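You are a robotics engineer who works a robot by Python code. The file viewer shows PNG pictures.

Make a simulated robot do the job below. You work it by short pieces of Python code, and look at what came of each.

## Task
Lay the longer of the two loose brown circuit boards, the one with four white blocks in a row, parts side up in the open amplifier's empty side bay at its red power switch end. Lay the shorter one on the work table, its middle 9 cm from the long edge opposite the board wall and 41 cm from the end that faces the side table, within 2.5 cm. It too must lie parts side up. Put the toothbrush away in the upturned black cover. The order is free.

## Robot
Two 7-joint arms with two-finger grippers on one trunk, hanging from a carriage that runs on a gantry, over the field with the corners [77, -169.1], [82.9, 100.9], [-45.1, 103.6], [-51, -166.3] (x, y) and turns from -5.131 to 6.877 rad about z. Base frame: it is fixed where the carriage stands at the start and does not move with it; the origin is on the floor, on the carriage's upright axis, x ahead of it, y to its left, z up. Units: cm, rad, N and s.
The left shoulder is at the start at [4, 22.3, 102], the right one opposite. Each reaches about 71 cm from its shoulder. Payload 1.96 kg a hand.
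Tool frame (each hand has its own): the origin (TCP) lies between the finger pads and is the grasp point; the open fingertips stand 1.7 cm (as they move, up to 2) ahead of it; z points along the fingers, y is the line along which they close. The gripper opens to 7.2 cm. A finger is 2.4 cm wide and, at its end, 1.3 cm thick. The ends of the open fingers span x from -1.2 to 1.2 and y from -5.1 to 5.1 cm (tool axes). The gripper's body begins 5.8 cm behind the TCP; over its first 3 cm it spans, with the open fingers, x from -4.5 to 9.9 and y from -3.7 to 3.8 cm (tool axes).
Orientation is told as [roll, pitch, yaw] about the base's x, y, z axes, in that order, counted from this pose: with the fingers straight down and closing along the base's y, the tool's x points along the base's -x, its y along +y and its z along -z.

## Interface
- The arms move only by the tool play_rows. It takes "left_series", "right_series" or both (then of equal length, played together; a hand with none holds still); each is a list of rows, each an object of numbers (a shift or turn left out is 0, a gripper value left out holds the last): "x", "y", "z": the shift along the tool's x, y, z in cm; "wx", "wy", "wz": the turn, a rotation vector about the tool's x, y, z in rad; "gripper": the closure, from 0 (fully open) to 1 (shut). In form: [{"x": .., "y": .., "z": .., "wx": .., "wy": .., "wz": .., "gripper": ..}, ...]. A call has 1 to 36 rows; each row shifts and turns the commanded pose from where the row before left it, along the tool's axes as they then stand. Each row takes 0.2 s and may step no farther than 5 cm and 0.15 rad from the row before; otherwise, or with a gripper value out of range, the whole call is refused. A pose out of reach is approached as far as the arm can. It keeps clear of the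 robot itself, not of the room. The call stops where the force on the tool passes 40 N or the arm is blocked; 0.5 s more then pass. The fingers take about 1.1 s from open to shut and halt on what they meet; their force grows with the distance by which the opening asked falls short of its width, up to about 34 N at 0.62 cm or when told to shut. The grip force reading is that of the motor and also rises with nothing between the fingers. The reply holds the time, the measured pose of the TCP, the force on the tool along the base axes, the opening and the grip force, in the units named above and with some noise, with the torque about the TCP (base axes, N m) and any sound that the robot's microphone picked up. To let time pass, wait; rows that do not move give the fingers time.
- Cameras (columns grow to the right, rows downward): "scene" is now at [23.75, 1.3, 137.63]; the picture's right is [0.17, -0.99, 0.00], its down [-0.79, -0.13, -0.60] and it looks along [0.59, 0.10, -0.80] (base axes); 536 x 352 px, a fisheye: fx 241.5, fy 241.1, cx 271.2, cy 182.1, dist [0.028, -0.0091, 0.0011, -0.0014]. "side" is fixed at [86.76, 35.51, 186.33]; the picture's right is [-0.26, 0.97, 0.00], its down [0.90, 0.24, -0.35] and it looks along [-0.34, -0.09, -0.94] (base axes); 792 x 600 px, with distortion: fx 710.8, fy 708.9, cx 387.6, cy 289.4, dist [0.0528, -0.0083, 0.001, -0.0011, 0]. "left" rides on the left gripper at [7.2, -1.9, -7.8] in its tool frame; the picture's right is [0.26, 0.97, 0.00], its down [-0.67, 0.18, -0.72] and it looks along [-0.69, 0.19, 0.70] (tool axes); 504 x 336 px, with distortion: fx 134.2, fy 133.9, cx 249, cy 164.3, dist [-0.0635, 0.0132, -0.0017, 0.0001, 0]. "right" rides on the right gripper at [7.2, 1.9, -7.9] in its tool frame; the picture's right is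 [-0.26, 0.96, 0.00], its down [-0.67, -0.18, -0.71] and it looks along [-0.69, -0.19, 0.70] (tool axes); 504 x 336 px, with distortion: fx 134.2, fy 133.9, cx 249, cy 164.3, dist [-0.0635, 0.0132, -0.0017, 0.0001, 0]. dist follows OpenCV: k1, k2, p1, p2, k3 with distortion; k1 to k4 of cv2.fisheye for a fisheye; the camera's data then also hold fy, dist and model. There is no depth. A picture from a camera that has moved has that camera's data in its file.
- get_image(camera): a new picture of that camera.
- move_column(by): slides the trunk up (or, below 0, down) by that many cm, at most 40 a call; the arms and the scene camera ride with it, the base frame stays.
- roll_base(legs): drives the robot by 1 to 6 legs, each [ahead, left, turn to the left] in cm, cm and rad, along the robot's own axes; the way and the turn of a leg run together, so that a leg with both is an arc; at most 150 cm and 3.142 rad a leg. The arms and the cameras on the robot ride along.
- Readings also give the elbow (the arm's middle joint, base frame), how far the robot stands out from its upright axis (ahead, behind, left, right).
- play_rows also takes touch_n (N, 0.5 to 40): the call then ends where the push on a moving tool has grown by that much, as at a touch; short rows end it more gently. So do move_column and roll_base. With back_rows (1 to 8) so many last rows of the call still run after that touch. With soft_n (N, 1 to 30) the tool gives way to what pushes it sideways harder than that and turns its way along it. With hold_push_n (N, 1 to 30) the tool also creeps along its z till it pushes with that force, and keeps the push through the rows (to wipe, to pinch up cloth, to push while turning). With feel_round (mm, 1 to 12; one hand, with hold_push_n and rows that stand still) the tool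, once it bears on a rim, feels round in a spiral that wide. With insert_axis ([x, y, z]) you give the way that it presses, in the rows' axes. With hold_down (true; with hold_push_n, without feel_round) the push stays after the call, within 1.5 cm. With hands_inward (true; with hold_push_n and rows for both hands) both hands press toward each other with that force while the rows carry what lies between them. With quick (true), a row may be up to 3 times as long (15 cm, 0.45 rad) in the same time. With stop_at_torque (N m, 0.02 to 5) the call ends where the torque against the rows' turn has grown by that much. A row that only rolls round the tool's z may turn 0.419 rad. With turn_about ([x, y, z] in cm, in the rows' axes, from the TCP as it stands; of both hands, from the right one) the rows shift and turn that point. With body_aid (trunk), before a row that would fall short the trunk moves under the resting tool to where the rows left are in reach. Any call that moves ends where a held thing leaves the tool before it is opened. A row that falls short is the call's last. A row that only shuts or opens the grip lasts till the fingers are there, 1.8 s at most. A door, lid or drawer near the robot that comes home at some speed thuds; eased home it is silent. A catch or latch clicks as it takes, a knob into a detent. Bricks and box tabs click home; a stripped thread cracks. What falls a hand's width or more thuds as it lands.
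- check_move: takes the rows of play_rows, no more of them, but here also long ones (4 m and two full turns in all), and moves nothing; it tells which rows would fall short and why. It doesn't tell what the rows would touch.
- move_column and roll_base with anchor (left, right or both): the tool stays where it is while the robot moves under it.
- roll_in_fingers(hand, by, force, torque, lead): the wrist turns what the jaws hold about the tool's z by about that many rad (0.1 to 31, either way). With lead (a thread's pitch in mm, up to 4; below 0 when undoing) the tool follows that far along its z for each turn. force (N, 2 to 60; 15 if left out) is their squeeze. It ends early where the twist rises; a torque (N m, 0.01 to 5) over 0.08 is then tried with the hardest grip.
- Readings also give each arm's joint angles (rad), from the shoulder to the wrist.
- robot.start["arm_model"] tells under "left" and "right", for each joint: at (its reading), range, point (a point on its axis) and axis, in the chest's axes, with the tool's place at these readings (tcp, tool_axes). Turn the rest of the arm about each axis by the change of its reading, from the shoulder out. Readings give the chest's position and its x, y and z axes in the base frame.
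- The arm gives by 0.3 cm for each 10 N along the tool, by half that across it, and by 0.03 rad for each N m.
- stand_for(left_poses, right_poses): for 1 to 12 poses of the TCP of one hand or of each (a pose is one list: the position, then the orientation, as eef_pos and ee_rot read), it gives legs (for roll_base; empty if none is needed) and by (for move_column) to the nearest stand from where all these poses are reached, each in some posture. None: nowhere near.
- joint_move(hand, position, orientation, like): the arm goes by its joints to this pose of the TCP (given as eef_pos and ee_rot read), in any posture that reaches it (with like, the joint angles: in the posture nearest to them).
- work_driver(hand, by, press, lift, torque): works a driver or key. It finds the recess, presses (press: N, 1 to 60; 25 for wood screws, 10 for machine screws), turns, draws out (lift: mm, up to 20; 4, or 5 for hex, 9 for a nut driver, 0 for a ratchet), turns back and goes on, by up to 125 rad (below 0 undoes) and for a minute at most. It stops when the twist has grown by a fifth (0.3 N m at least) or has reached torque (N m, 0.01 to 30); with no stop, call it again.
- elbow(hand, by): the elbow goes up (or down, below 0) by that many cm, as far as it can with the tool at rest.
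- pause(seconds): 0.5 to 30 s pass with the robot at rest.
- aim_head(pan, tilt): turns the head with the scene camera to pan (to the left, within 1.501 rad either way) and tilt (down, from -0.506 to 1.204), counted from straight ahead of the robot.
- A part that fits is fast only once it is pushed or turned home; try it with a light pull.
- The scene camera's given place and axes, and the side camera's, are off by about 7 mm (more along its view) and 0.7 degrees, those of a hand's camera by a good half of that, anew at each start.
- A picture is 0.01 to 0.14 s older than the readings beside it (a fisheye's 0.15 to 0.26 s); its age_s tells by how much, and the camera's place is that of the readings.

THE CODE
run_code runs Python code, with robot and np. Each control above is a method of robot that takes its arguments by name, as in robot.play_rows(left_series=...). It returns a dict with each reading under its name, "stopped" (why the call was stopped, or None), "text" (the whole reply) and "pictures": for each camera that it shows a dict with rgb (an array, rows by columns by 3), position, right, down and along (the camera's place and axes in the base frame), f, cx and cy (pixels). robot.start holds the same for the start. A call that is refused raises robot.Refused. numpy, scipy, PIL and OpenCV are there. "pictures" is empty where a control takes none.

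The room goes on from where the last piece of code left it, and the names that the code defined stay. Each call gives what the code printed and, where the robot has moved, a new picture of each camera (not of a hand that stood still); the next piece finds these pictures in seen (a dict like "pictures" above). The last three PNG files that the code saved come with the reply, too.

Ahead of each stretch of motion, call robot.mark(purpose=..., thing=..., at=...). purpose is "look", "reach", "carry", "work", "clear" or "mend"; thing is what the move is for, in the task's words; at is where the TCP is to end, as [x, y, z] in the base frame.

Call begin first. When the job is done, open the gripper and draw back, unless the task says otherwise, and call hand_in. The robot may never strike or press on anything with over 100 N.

Request:
begin()

```text
The code runs in /workdir/runs/start0.
t: 0.0
left_eef_pos: [40.17, 29.55, 102.18]
left_ee_rot: [0.0, 0.0, 0.0]
left_ft_force: [0.2, -0.1, 0.2]
left_moment: [0.04, -0.04, 0.02]
left_finger_gap: 7.2
left_grip_force: 0.0
left_joint angles: [2.852, 0.056, -0.197, 1.621, -0.01, -1.225, -0.195]
left_elbow: [14.33, 24.22, 126.17]
right_eef_pos: [35.94, -7.89, 99.47]
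right_ee_rot: [0.0, -0.001, 0.002]
right_ft_force: [0.7, -0.5, 0.3]
right_moment: [-0.01, 0.01, 0.06]
right_finger_gap: 7.2
right_grip_force: 0.1
right_joint angles: [2.824, 0.01, 0.614, 1.759, 0.417, -1.089, 0.211]
right_elbow: [13.87, -21.13, 125.91]
trunk travel left (down, up): [-34.3, 49.7]
robot x, y, heading: [0.07, -0.08, -0.005]
stands out: [44.6, 9.4, 34.8, 28.5]
chest position: [0.02, 0.02, 102.03]
chest axes: [[1.0, 0.0, 0.0], [0.0, 1.0, 0.0], [0.0, 0.0, 1.0]]
head pan, tilt: [0.166, 0.932]
at 0 s; pictures: scene, right, left, side
```

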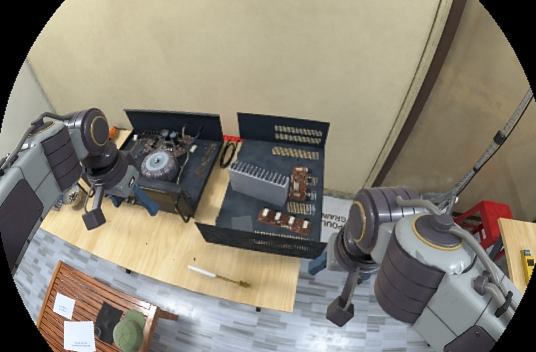

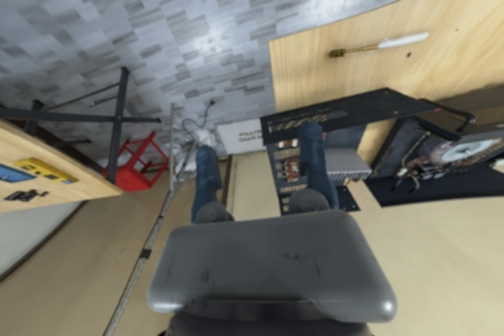

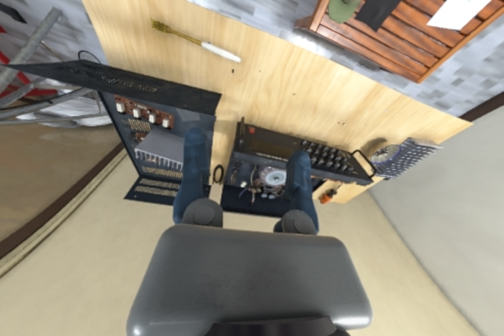

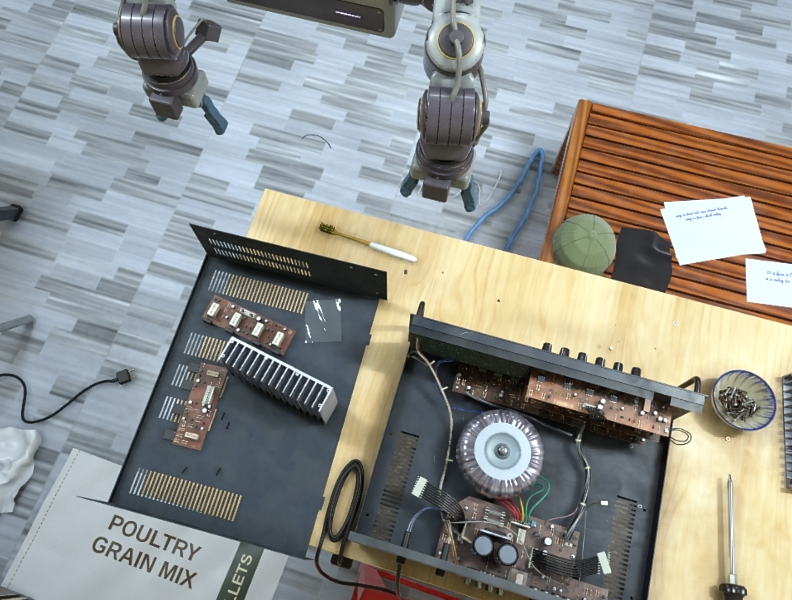

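```python
from PIL import Image
import cv2, json
S=robot.start
print(S.keys())
for k,p in S['pictures'].items():
    print(k,{a:(b if a!='rgb' else b.shape) for a,b in p.items()})
print(S['arm_model'])
def crop(p,box,s,name):
    im=Image.fromarray(p['rgb']).crop(box); im=im.resize((int(im.width*s),int(im.height*s)),Image.LANCZOS); im.save(name)
P0=S['pictures']
crop(P0['side'],(90,180,450,560),3.2,'a.png')
crop(P0['side'],(320,280,720,600),3,'b.png')
crop(P0['scene'],(0,60,536,352),2.8,'c.png')
```

```text
dict_keys(['stopped', 'text', 't', 'left_eef_pos', 'left_ee_rot', 'left_ft_force', 'left_moment', 'left_finger_gap', 'left_grip_force', 'left_joint angles', 'left_elbow', 'right_eef_pos', 'right_ee_rot', 'right_ft_force', 'right_moment', 'right_finger_gap', 'right_grip_force', 'right_joint angles', 'right_elbow', 'trunk travel left (down, up)', 'robot x, y, heading', 'stands out', 'chest position', 'chest axes', 'head pan, tilt', 'pictures', 'arm_model'])
scene {'position': array([ 23.75,   1.3 , 137.63]), 'right': array([ 0.1653, -0.9862,  0.    ]), 'down': array([-0.7915, -0.1326, -0.5966]), 'along': array([ 0.5884,  0.0986, -0.8025]), 'f': 241.5, 'cx': 271.2, 'cy': 182.1, 'fy': 241.1, 'dist': array([ 0.028 , -0.0091,  0.0011, -0.0014]), 'model': 'fisheye', 'age_s': 0.214, 'rgb': (352, 536, 3)}
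right {'position': array([ 28.68,  -5.87, 107.23]), 'right': array([ 2.624e-01,  9.650e-01, -5.000e-04]), 'down': array([ 0.674 , -0.1829,  0.7158]), 'along': array([ 0.6905, -0.1881, -0.6983]), 'f': 134.2, 'cx': 249.0, 'cy': 164.3, 'fy': 133.9, 'dist': array([-0.0635,  0.0132, -0.0017,  0.0001,  0.    ]), 'model': 'radial', 'age_s': 0.053, 'rgb': (336, 504, 3)}
left {'position': array([ 33.09,  27.82, 109.98]), 'right': array([-0.261 ,  0.9654, -0.0011]), 'down': array([0.6747, 0.1832, 0.715 ]), 'along': array([ 0.6904,  0.1859, -0.6991]), 'f': 134.2, 'cx': 249.0, 'cy': 164.3, 'fy': 133.9, 'dist': array([-0.0635,  0.0132, -0.0017,  0.0001,  0.    ]), 'model': 'radial', 'age_s': 0.041, 'rgb': (336, 504, 3)}
side {'position': array([ 86.76,  35.51, 186.33]), 'right': array([-0.2617,  0.9652,  0.    ]), 'down': array([ 0.9037,  0.245 , -0.3511]), 'along': array([-0.3389, -0.0919, -0.9363]), 'f': 710.8, 'cx': 387.6, 'cy': 289.4, 'fy': 708.9, 'dist': array([ 0.0528, -0.0083,  0.001 , -0.0011,  0.    ]), 'model': 'radial', 'age_s': 0.083, 'rgb': (600, 792, 3)}
{'left': {'at': [2.85187, 0.05603, -0.19757, 1.62124, -0.00995, -1.22557, -0.19583], 'range': [[-1.15192, 2.96706], [-0.40143, 2.56563], [-2.56563, 2.56563], [0.03491, 2.51327], [-1.46608, 1.46608], [-2.00713, 2.00713], [-3.00197, 3.00197]], 'point': [[4.0, 15.79, 0.0], [4.0, 22.27, 0.0], [6.23, 22.71, 7.48], [14.03, 24.27, 24.13], [33.74, 28.39, 19.83], [40.15, 29.66, 17.48], [40.15, 29.66, 11.98]], 'axis': [[0.0, -1.0, 0.0], [-0.9583, 0.0, 0.2856], [-0.2852, -0.0561, -0.9568], [-0.2038, 0.979, 0.0034], [0.3321, 0.0659, 0.9409], [0.1946, -0.9809, 0.0], [0.0001, 0.0, 1.0]], 'slides': [False, False, False, False, False, False, False], 'tcp': [40.15, 29.66, 0.18], 'tool_axes': [[-1.0, 0.0, 0.0001], [0.0, 1.0, 0.0], [-0.0001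, 0.0, -1.0]]}, 'right': {'at': [2.82447, 0.011, 0.61366, 1.75912, 0.41801, -1.08891, 0.21118], 'range': [[-1.15192, 2.96706], [-0.40143, 2.56563], [-2.56563, 2.56563], [0.03491, 2.51327], [-1.46608, 1.46608], [-2.00713, 2.00713], [-3.00197, 3.00197]], 'point': [[4.0, -15.79, 0.0], [4.0, -22.27, 0.0], [6.44, -22.35, 7.43], [14.29, -20.96, 24.07], [29.96, -9.11, 17.91], [35.97, -7.81, 14.7], [35.98, -7.8, 9.2]], 'axis': [[0.0, -1.0, 0.0], [0.9501, 0.0, -0.3118], [0.3118, -0.011, 0.9501], [-0.5443, 0.8175, 0.1881], [-0.4521, -0.097, -0.8867], [0.2107, -0.9776, -0.0005], [0.001, 0.0007, -1.0]], 'slides': [False, False, False, False, False, False, False], 'tcp': [35.99, -7.8, -2.6], 'tool_axes': [[-1.0, -0.0011, -0.001], [-0.0011, 1.0, 0.0007], [0.001, 0.0007, -1.0]]}}
at 0 s; pictures: a.png, b.png, c.png
```

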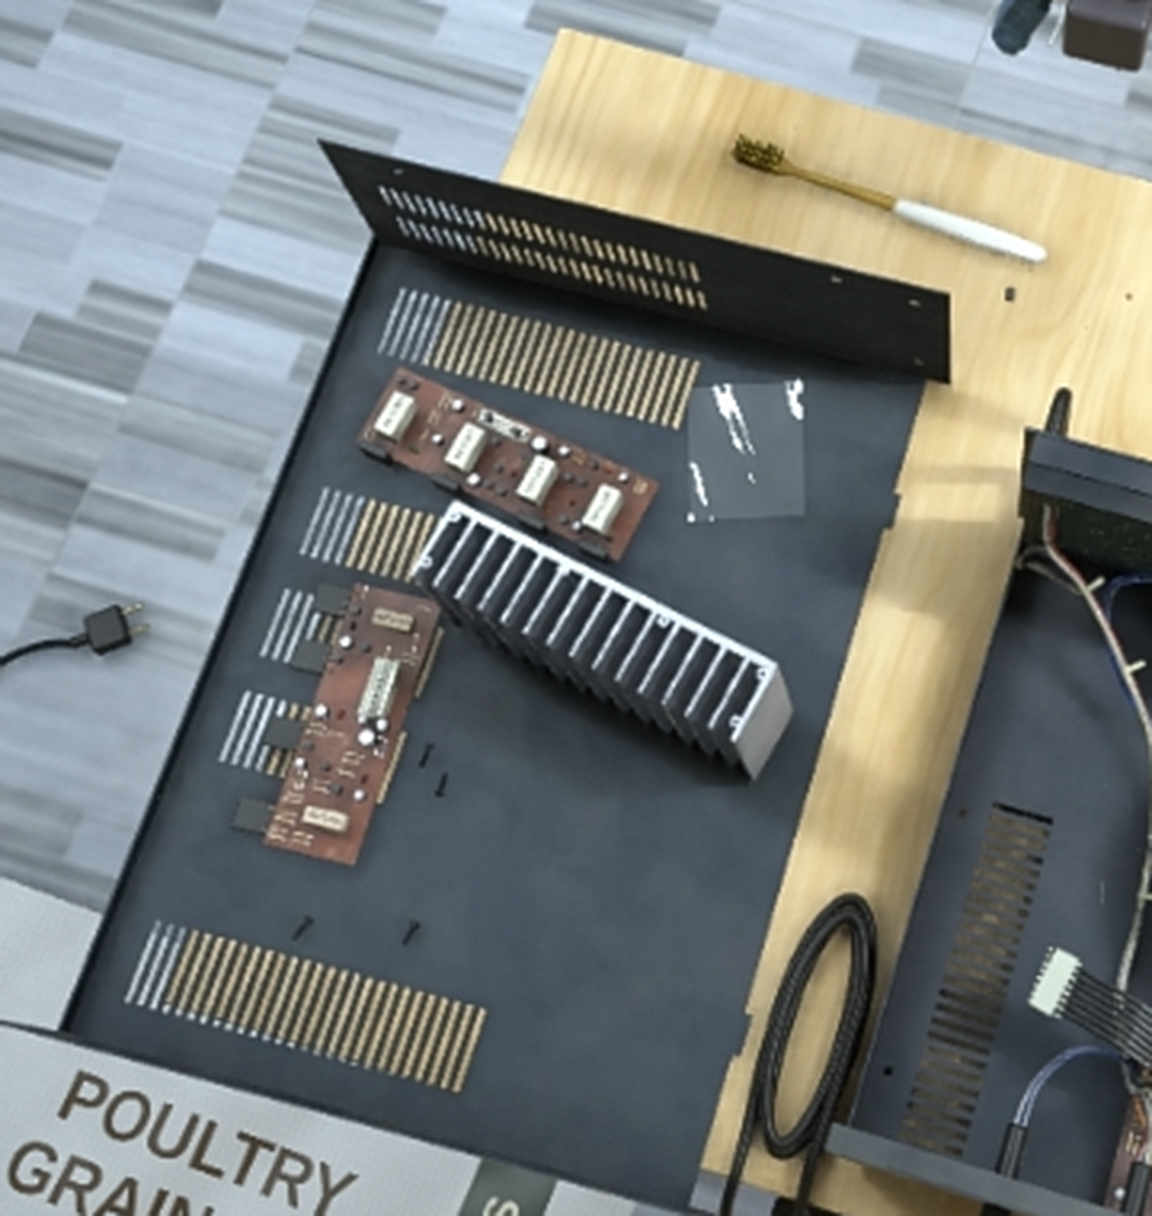

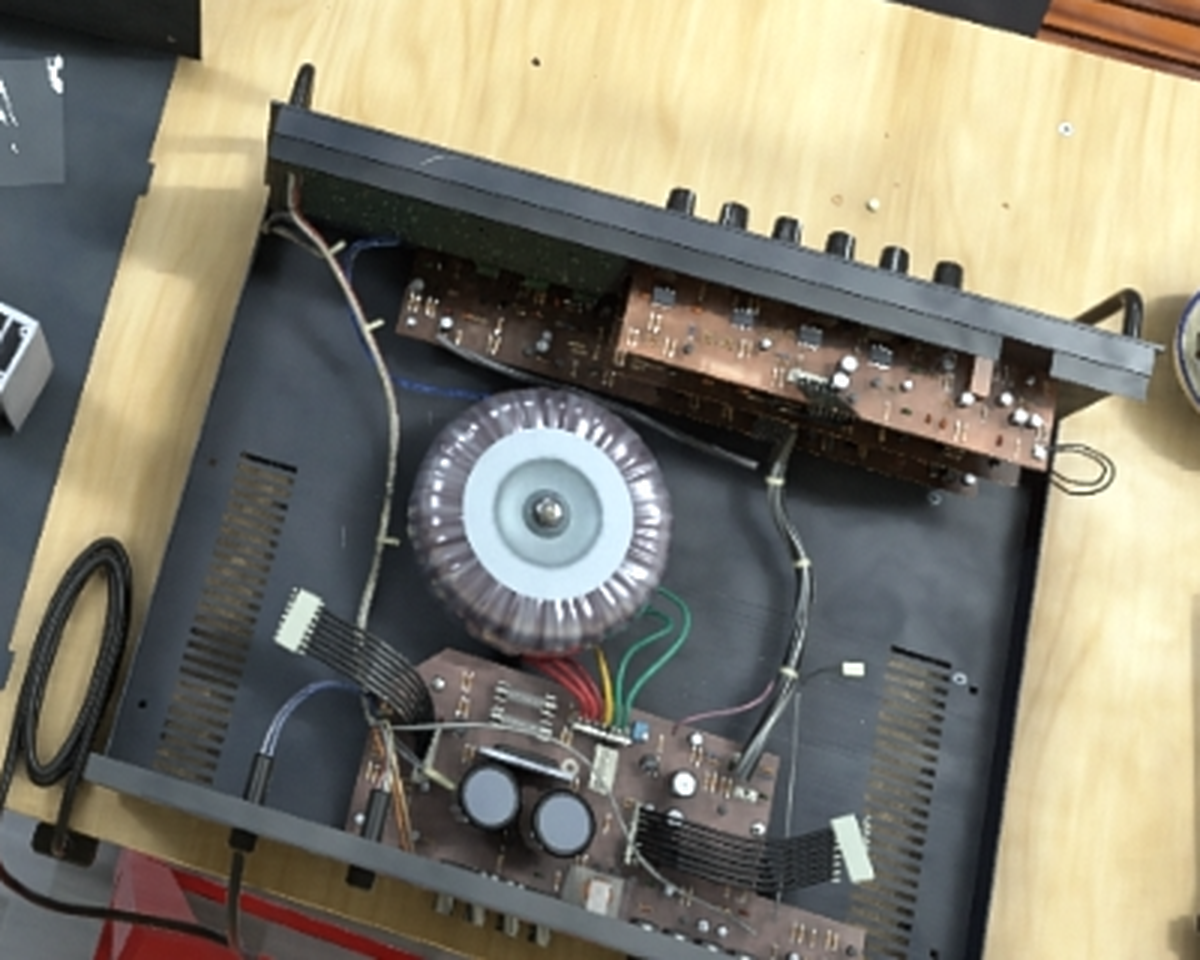

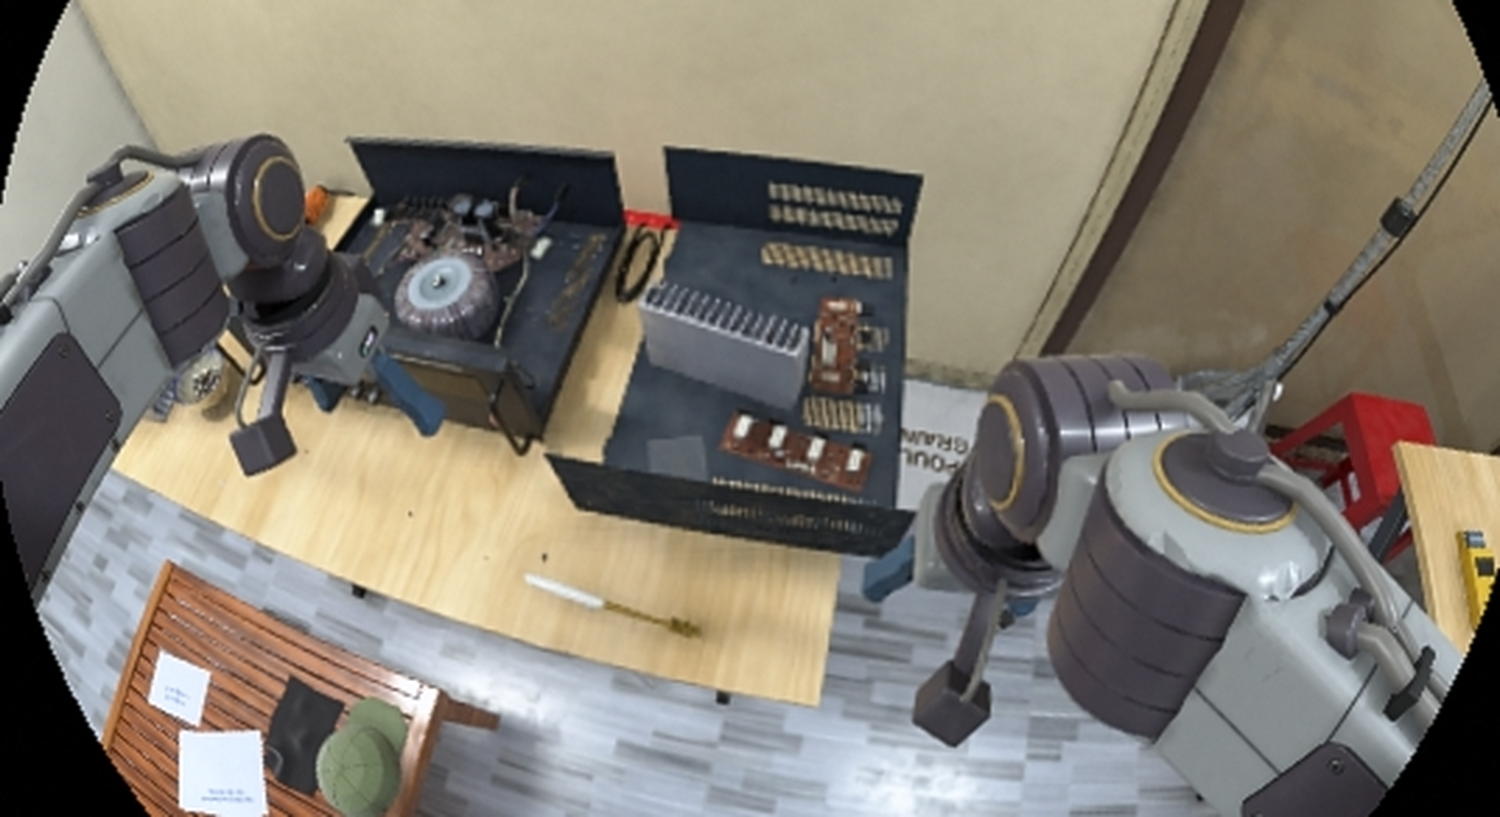

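```python
def Kof(p): return np.array([[p['f'],0,p['cx']],[0,p.get('fy',p['f']),p['cy']],[0,0,1.]])
def Rof(p):
    R=np.array([p['right'],p['down'],p['along']],float).T
    U,_,V=np.linalg.svd(R); return U@V
def ray(p,uv):
    a=np.array(uv,float).reshape(1,1,2)
    if p['model']=='fisheye': n=cv2.fisheye.undistortPoints(a,Kof(p),np.array(p['dist'],float))[0,0]
    else: n=cv2.undistortPointsIter(a,Kof(p),np.array(p['dist'],float),None,None,(3,100,1e-9))[0,0]
    d=Rof(p)@np.array([n[0],n[1],1.]); return np.array(p['position'],float),d/np.linalg.norm(d)
def proj(p,X):
    X=np.array(X,float).reshape(-1,3); c=(X-np.array(p['position']))@Rof(p)
    if p['model']=='fisheye': u=cv2.fisheye.projectPoints(c.reshape(-1,1,3),np.zeros(3),np.zeros(3),Kof(p),np.array(p['dist'],float))[0]
    else: u=cv2.projectPoints(c,np.zeros(3),np.zeros(3),Kof(p),np.array(p['dist'],float))[0]
    return u.reshape(-1,2)
def onz(p,uv,z):
    o,d=ray(p,uv); return o+d*(z-o[2])/d[2]
def tri(*obs):
    A=np.zeros((3,3));b=np.zeros(3);rs=[ray(p,uv) for p,uv in obs]
    for o,d in rs:
        M=np.eye(3)-np.outer(d,d);A+=M;b+=M@o
    X=np.linalg.solve(A,b)
    return X.round(2),[round(float(np.linalg.norm(np.cross(X-o,d))),2) for o,d in rs]
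from PIL import ImageDraw
def cropg(p,box,s,name,step=10,pts=None,gain=1.0,gamma=1.0):
    a=p['rgb'] if isinstance(p,dict) else p
    a=(255*np.clip(gain*(a/255.)**gamma,0,1)).astype(np.uint8)
    im=Image.fromarray(a).crop(box); im=im.resize((int(im.width*s),int(im.height*s)),Image.BICUBIC)
    d=ImageDraw.Draw(im)
    for x in range((box[0]//step+1)*step,box[2],step):
        X=(x-box[0]+.5)*s; d.line([(X,0),(X,8)],fill=(255,0,0)); d.text((X+2,8),str(x),fill=(255,0,0))
        for y in range((box[1]//step+1)*step,box[3],step):
            Y=(y-box[1]+.5)*s; d.point([(X,Y),(X+1,Y),(X,Y+1),(X-1,Y),(X,Y-1)],fill=(0,255,255))
    for y in range((box[1]//step+1)*step,box[3],step):
        Y=(y-box[1]+.5)*s; d.line([(0,Y),(8,Y)],fill=(255,0,0)); d.text((10,Y-4),str(y),fill=(255,0,0))
    if pts is not None:
        for u,v in pts:
            X=(u-box[0]+.5)*s;Y=(v-box[1]+.5)*s; d.ellipse([X-3,Y-3,X+3,Y+3],outline=(0,255,0))
    im.save(name)
np.set_printoptions(precision=2,suppress=True,linewidth=160)
cropg(P0['left'],(40,0,440,230),3.5,'a.png',20)
cropg(P0['right'],(220,0,504,230),4.5,'b.png',20)
```

```text
at 0 s; pictures: a.png, b.png
```

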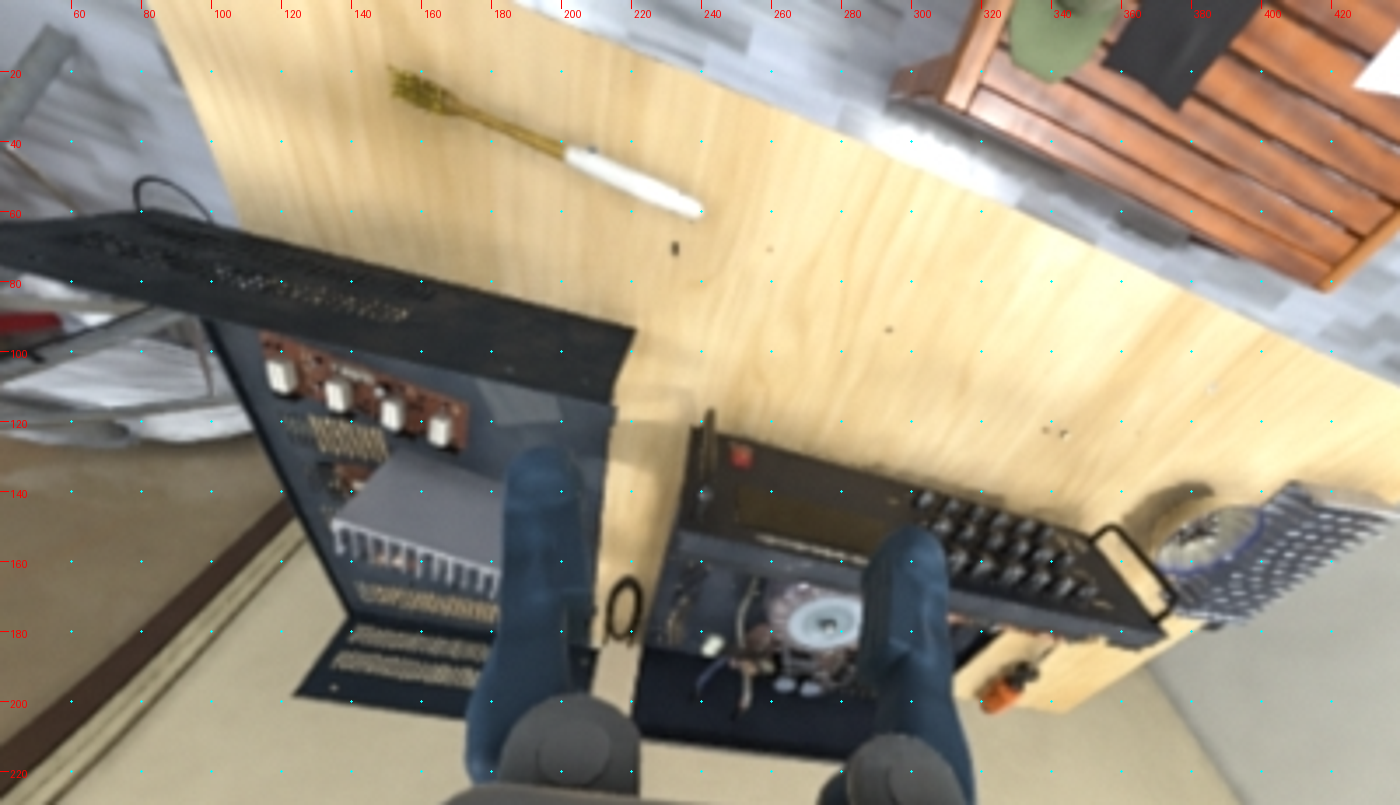

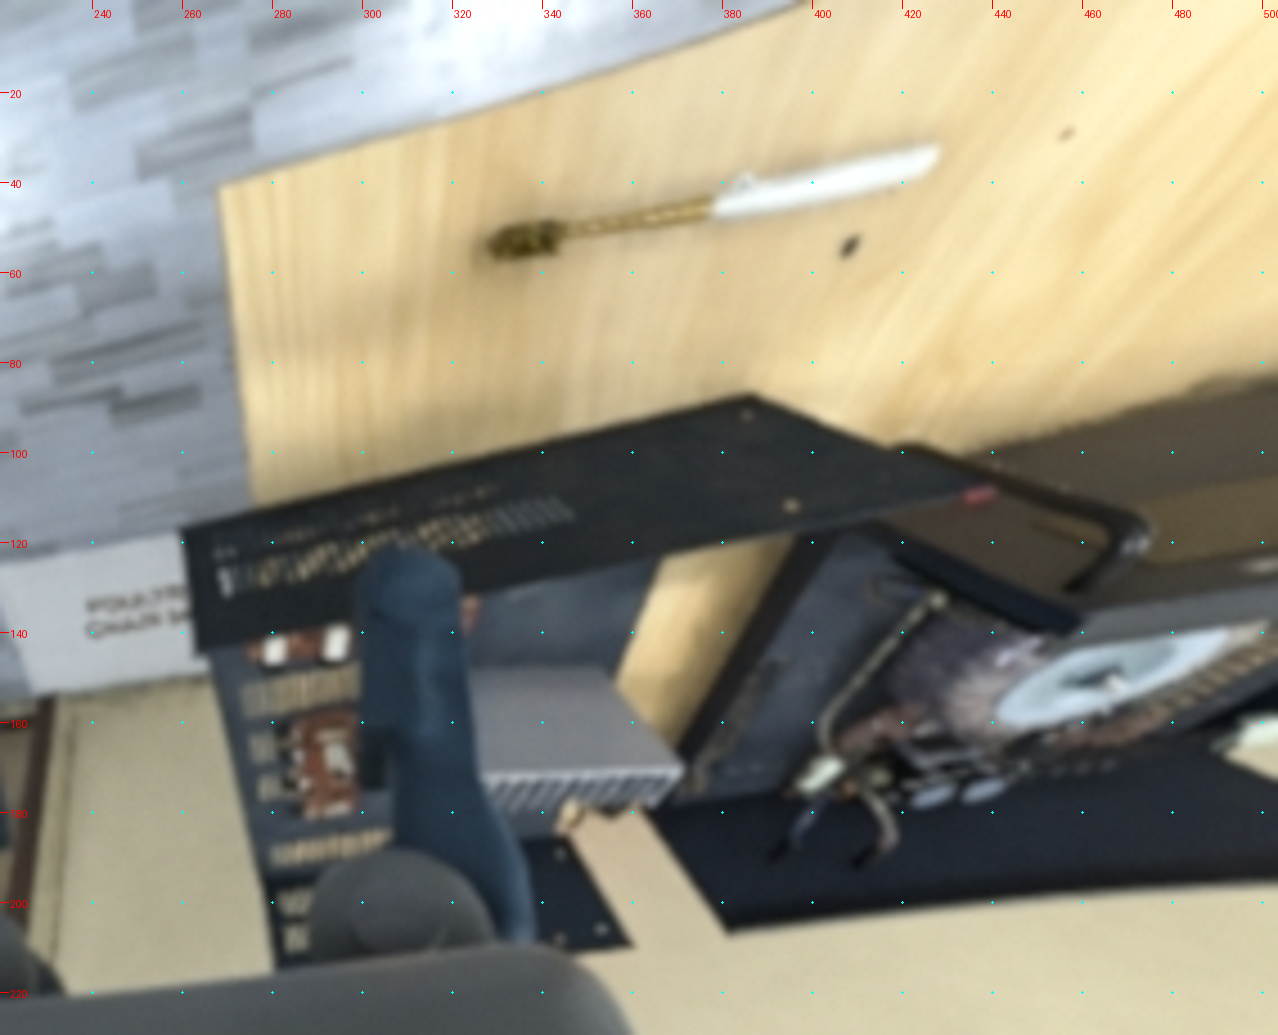

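```python
def avg(cam,n=6):
    ps=[robot.get_image(camera=cam)['pictures'][cam] for i in range(n)]
    p=dict(ps[0]); p['rgb']=np.mean([q['rgb'].astype(float) for q in ps],0).round().astype(np.uint8)
    for k in ('position','right','down','along'): p[k]=np.mean([q[k] for q in ps],0)
    return p
r=robot.get_image(camera='side'); print(r.keys(), r['text'])
A0={c:avg(c) for c in ('side','scene','left','right')}
for c in A0: print(c,A0[c]['position'],A0[c]['along'])
cropg(A0['side'],(180,180,440,380),5,'a.png',10)
cropg(A0['side'],(140,320,360,540),5.5,'b.png',10)
cropg(A0['scene'],(170,140,340,320),7,'c.png',10)
```

```text
dict_keys(['stopped', 'text', 'taken', 'pictures']) taken
side [ 86.76  35.51 186.33] [-0.34 -0.09 -0.94]
scene [ 23.75   1.3  137.63] [ 0.59  0.1  -0.8 ]
left [ 33.09  27.82 109.98] [ 0.69  0.19 -0.7 ]
right [ 28.68  -5.87 107.23] [ 0.69 -0.19 -0.7 ]
at 0 s; pictures: a.png, b.png, c.png
```

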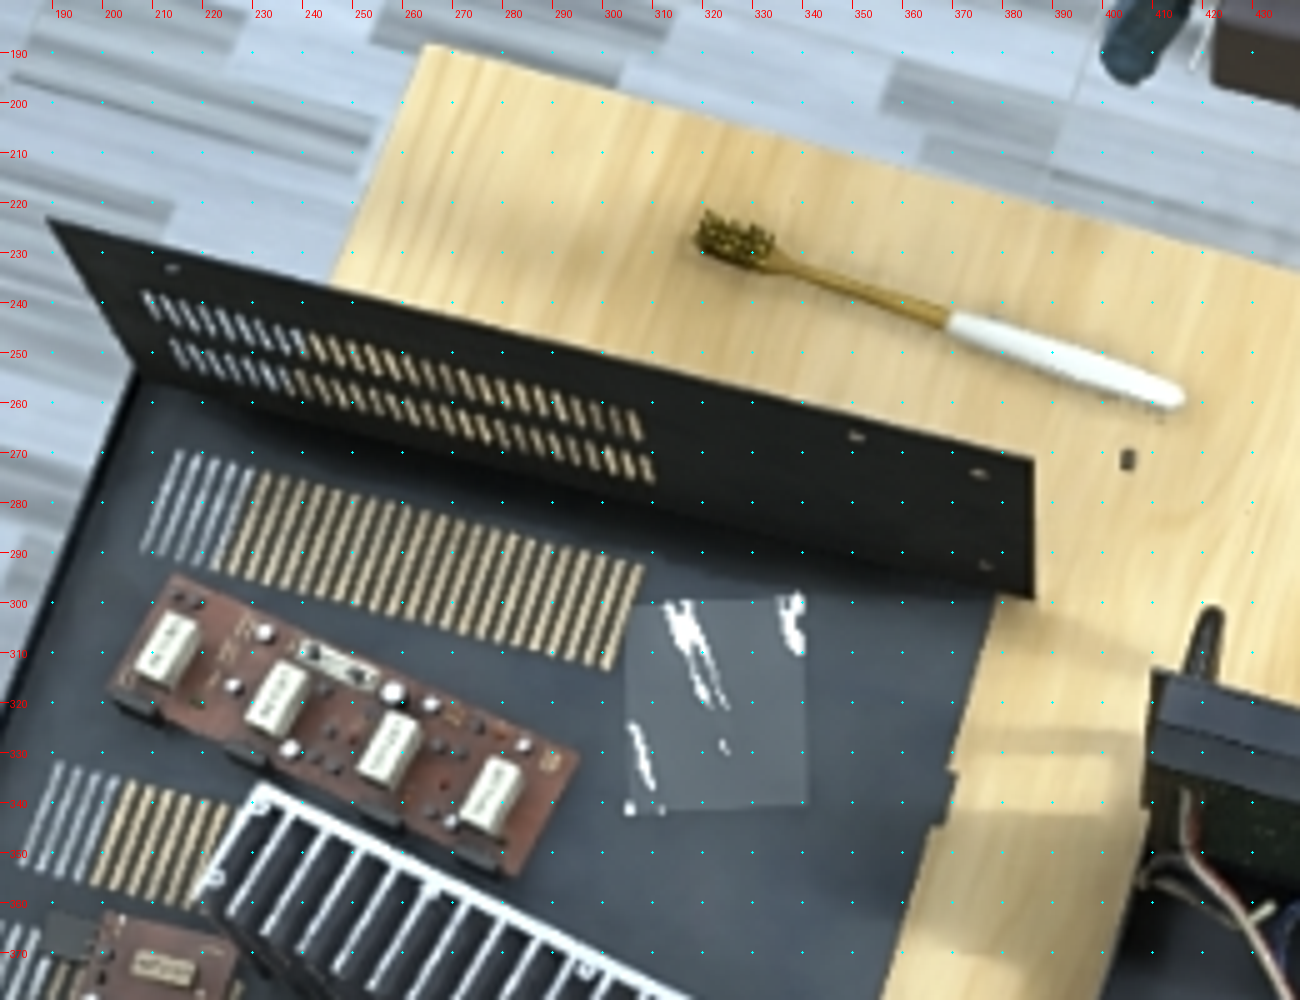

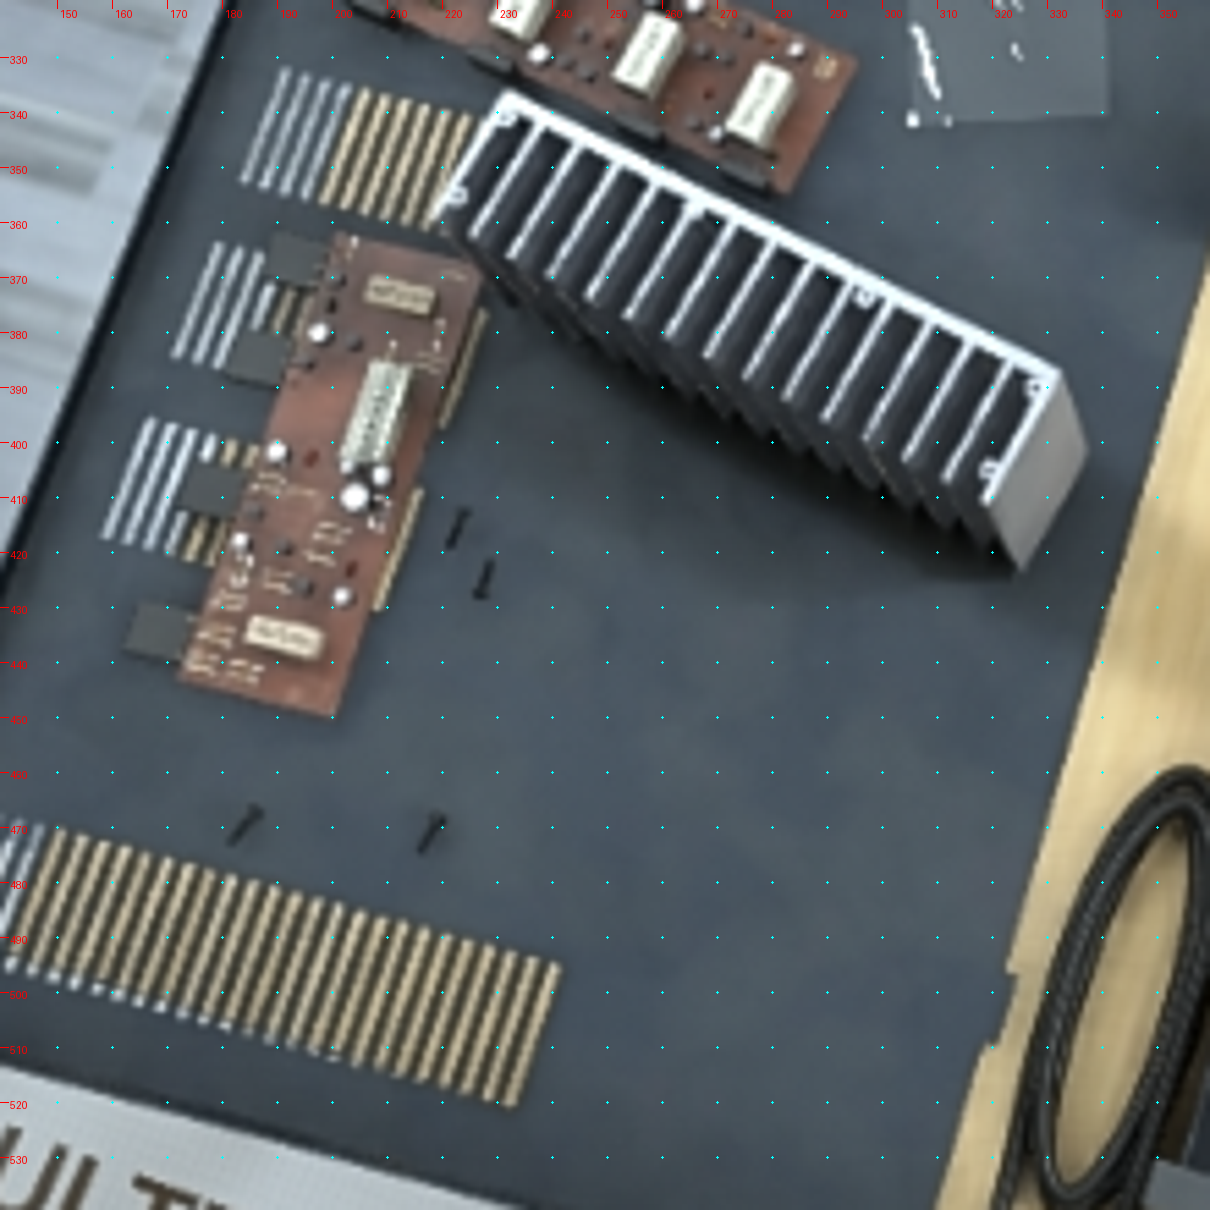

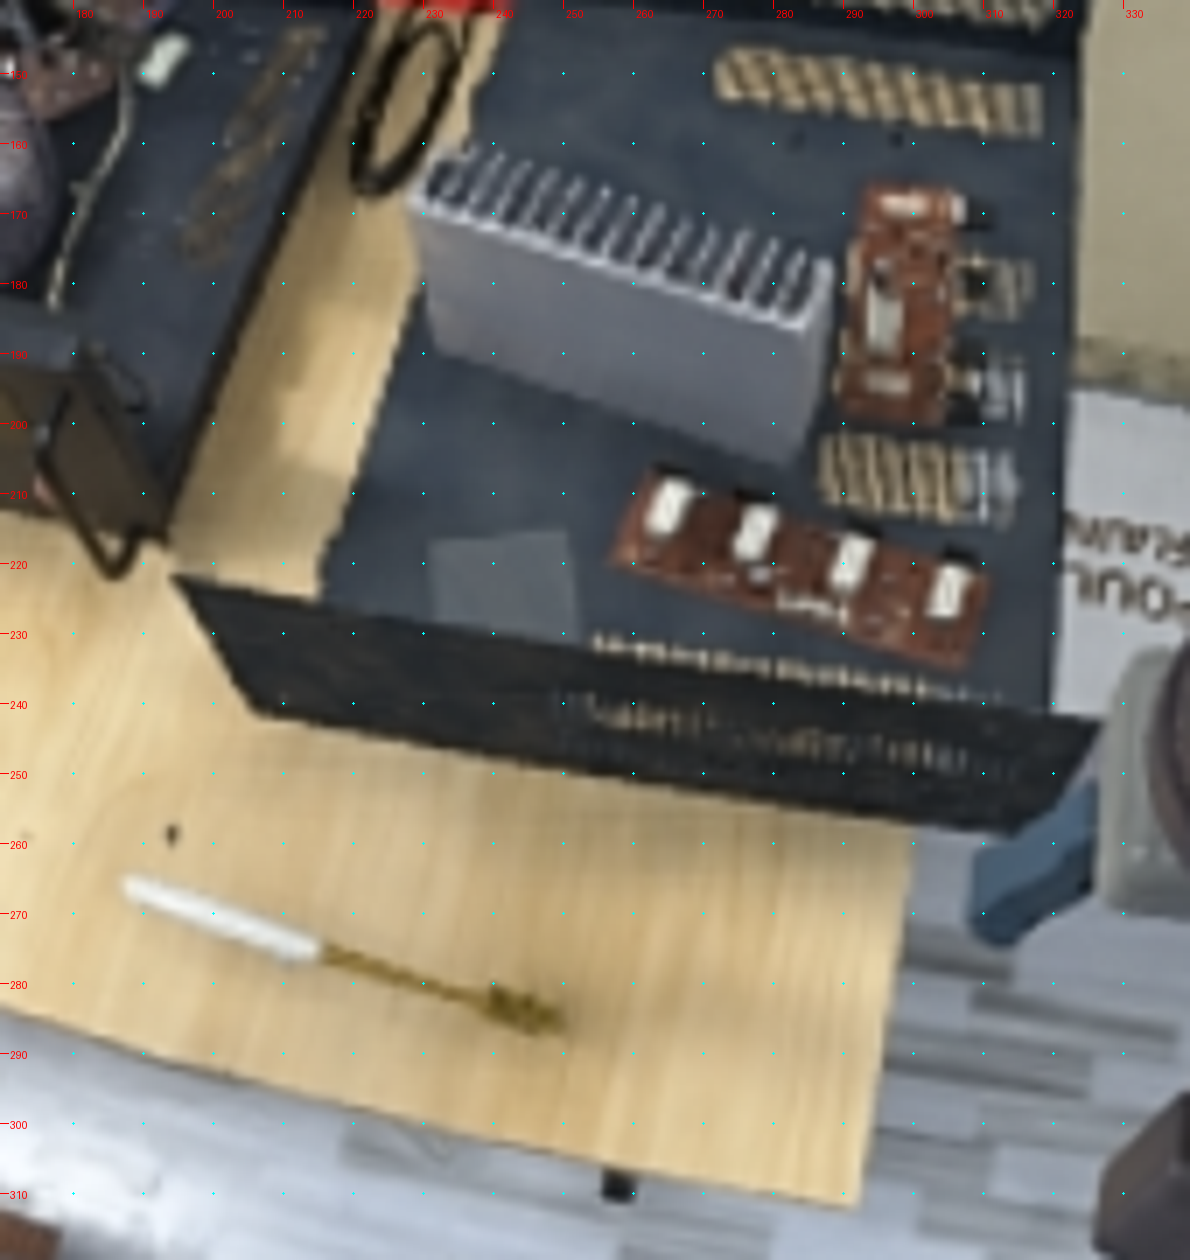

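```python
cropg(A0['left'],(90,10,270,210),6.5,'a.png',10,gamma=0.8)
cropg(A0['right'],(250,20,450,220),6,'b.png',10,gamma=0.8)
cropg(A0['scene'],(100,100,340,270),5.5,'c.png',10,gamma=0.8)
```

```text
at 0 s; pictures: a.png, b.png, c.png
```

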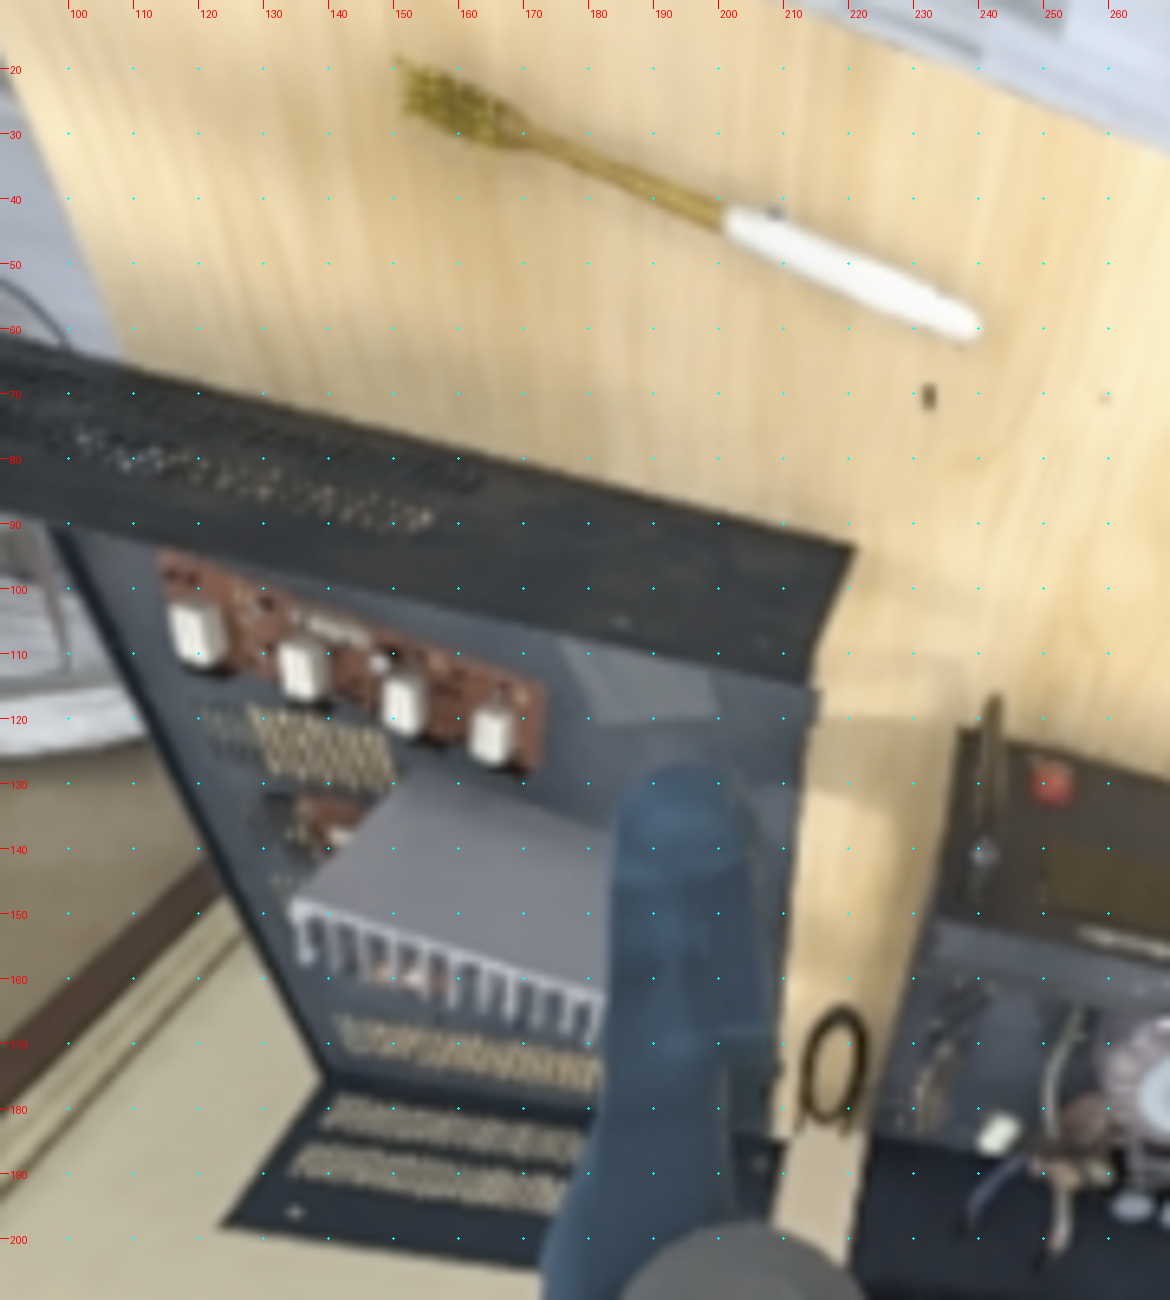

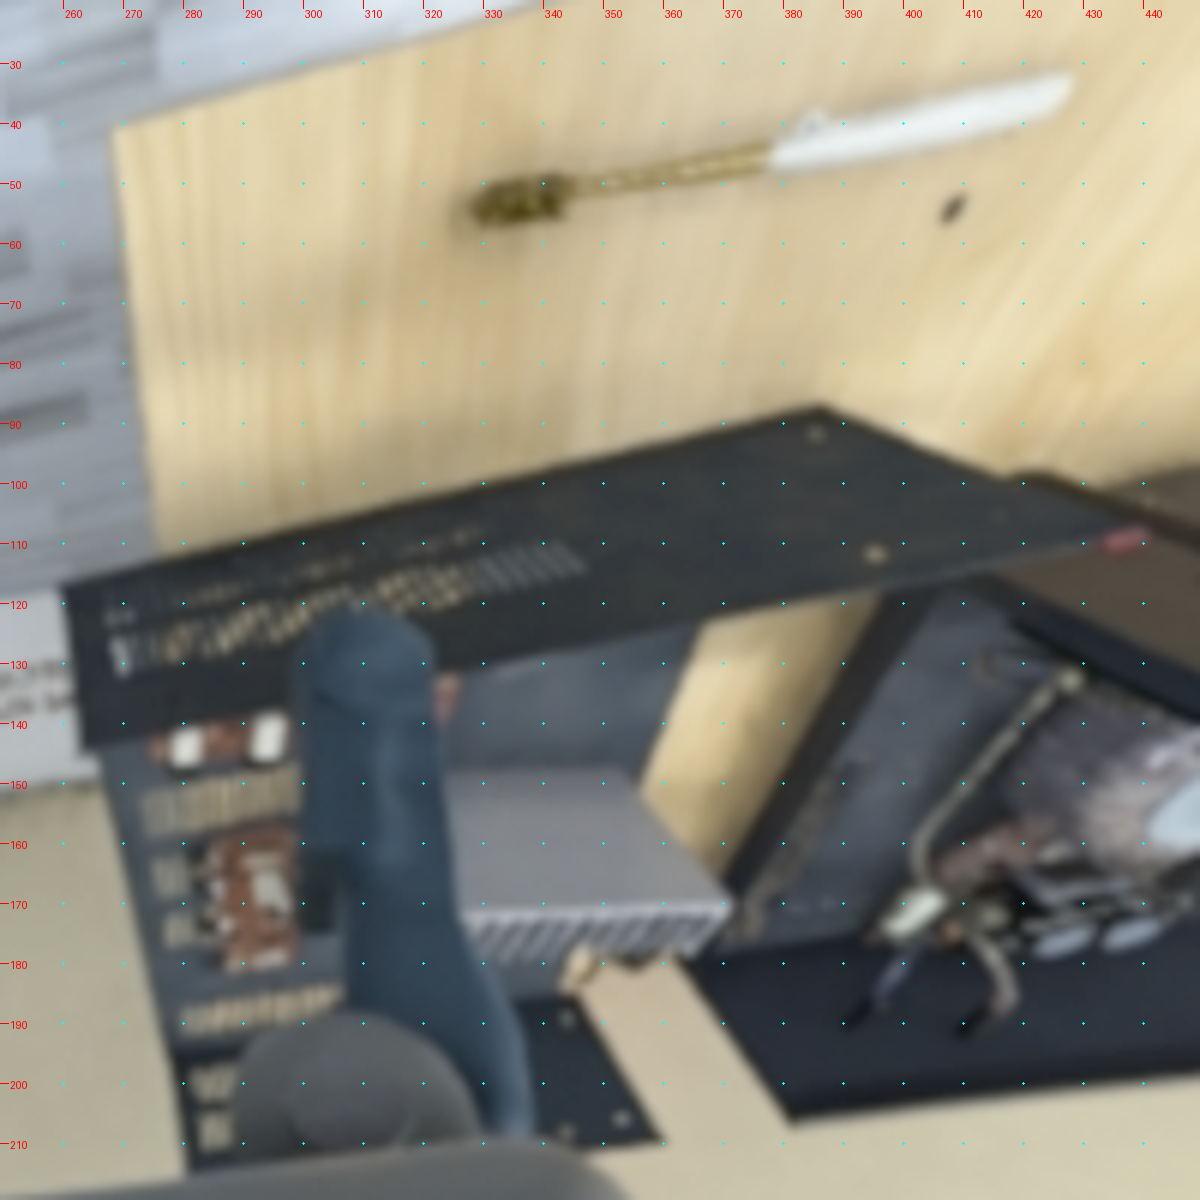

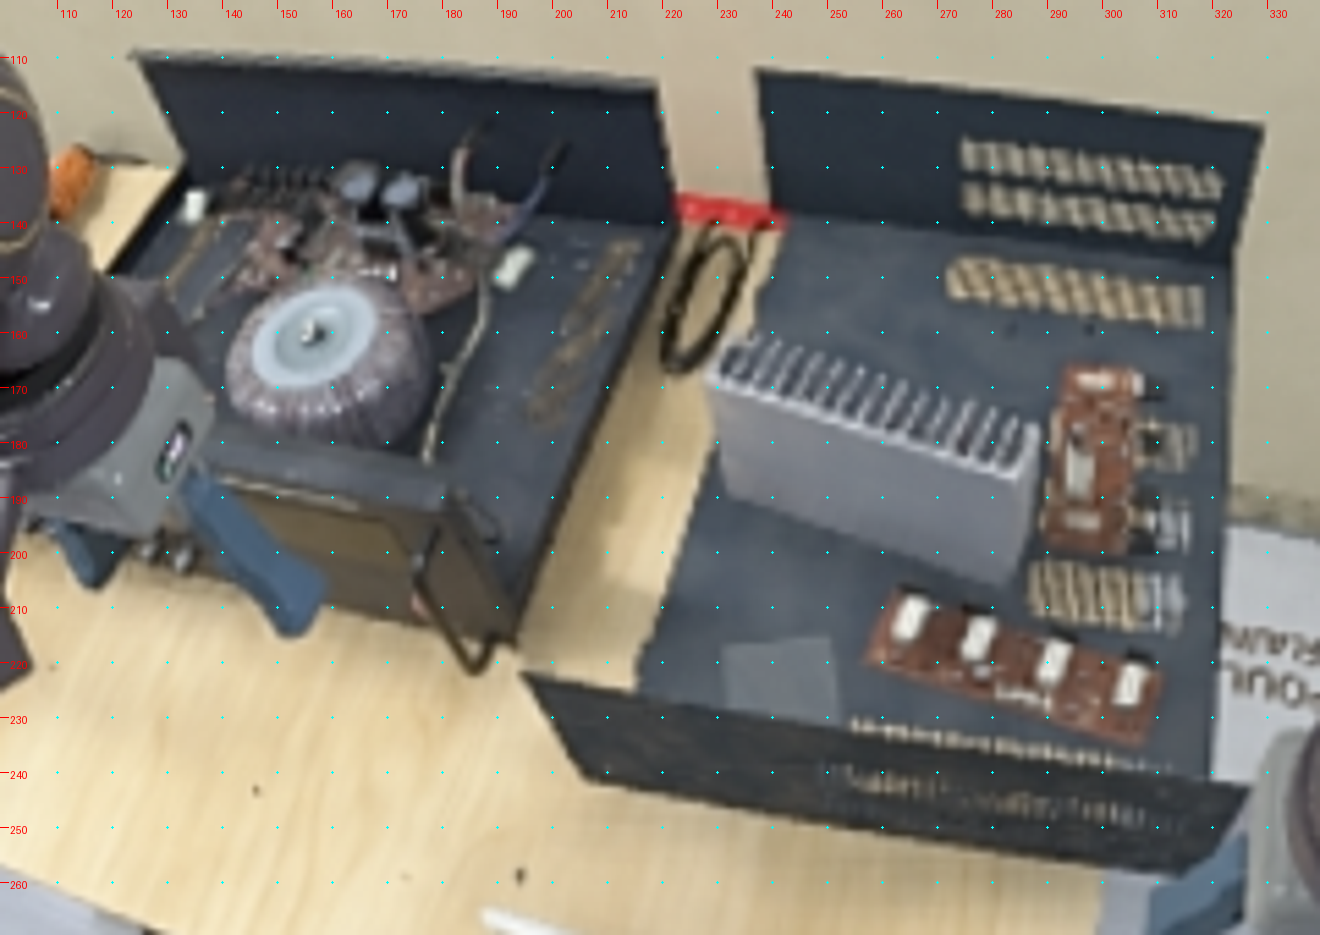

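```python
cropg(A0['side'],(330,290,560,600),4.2,'a.png',10,gamma=0.7)
cropg(A0['side'],(60,440,360,600),4.2,'b.png',10,gamma=0.8)
cropg(A0['side'],(190,280,310,370),11,'c.png',10,gamma=0.7)
```

```text
at 0 s; pictures: a.png, b.png, c.png
```

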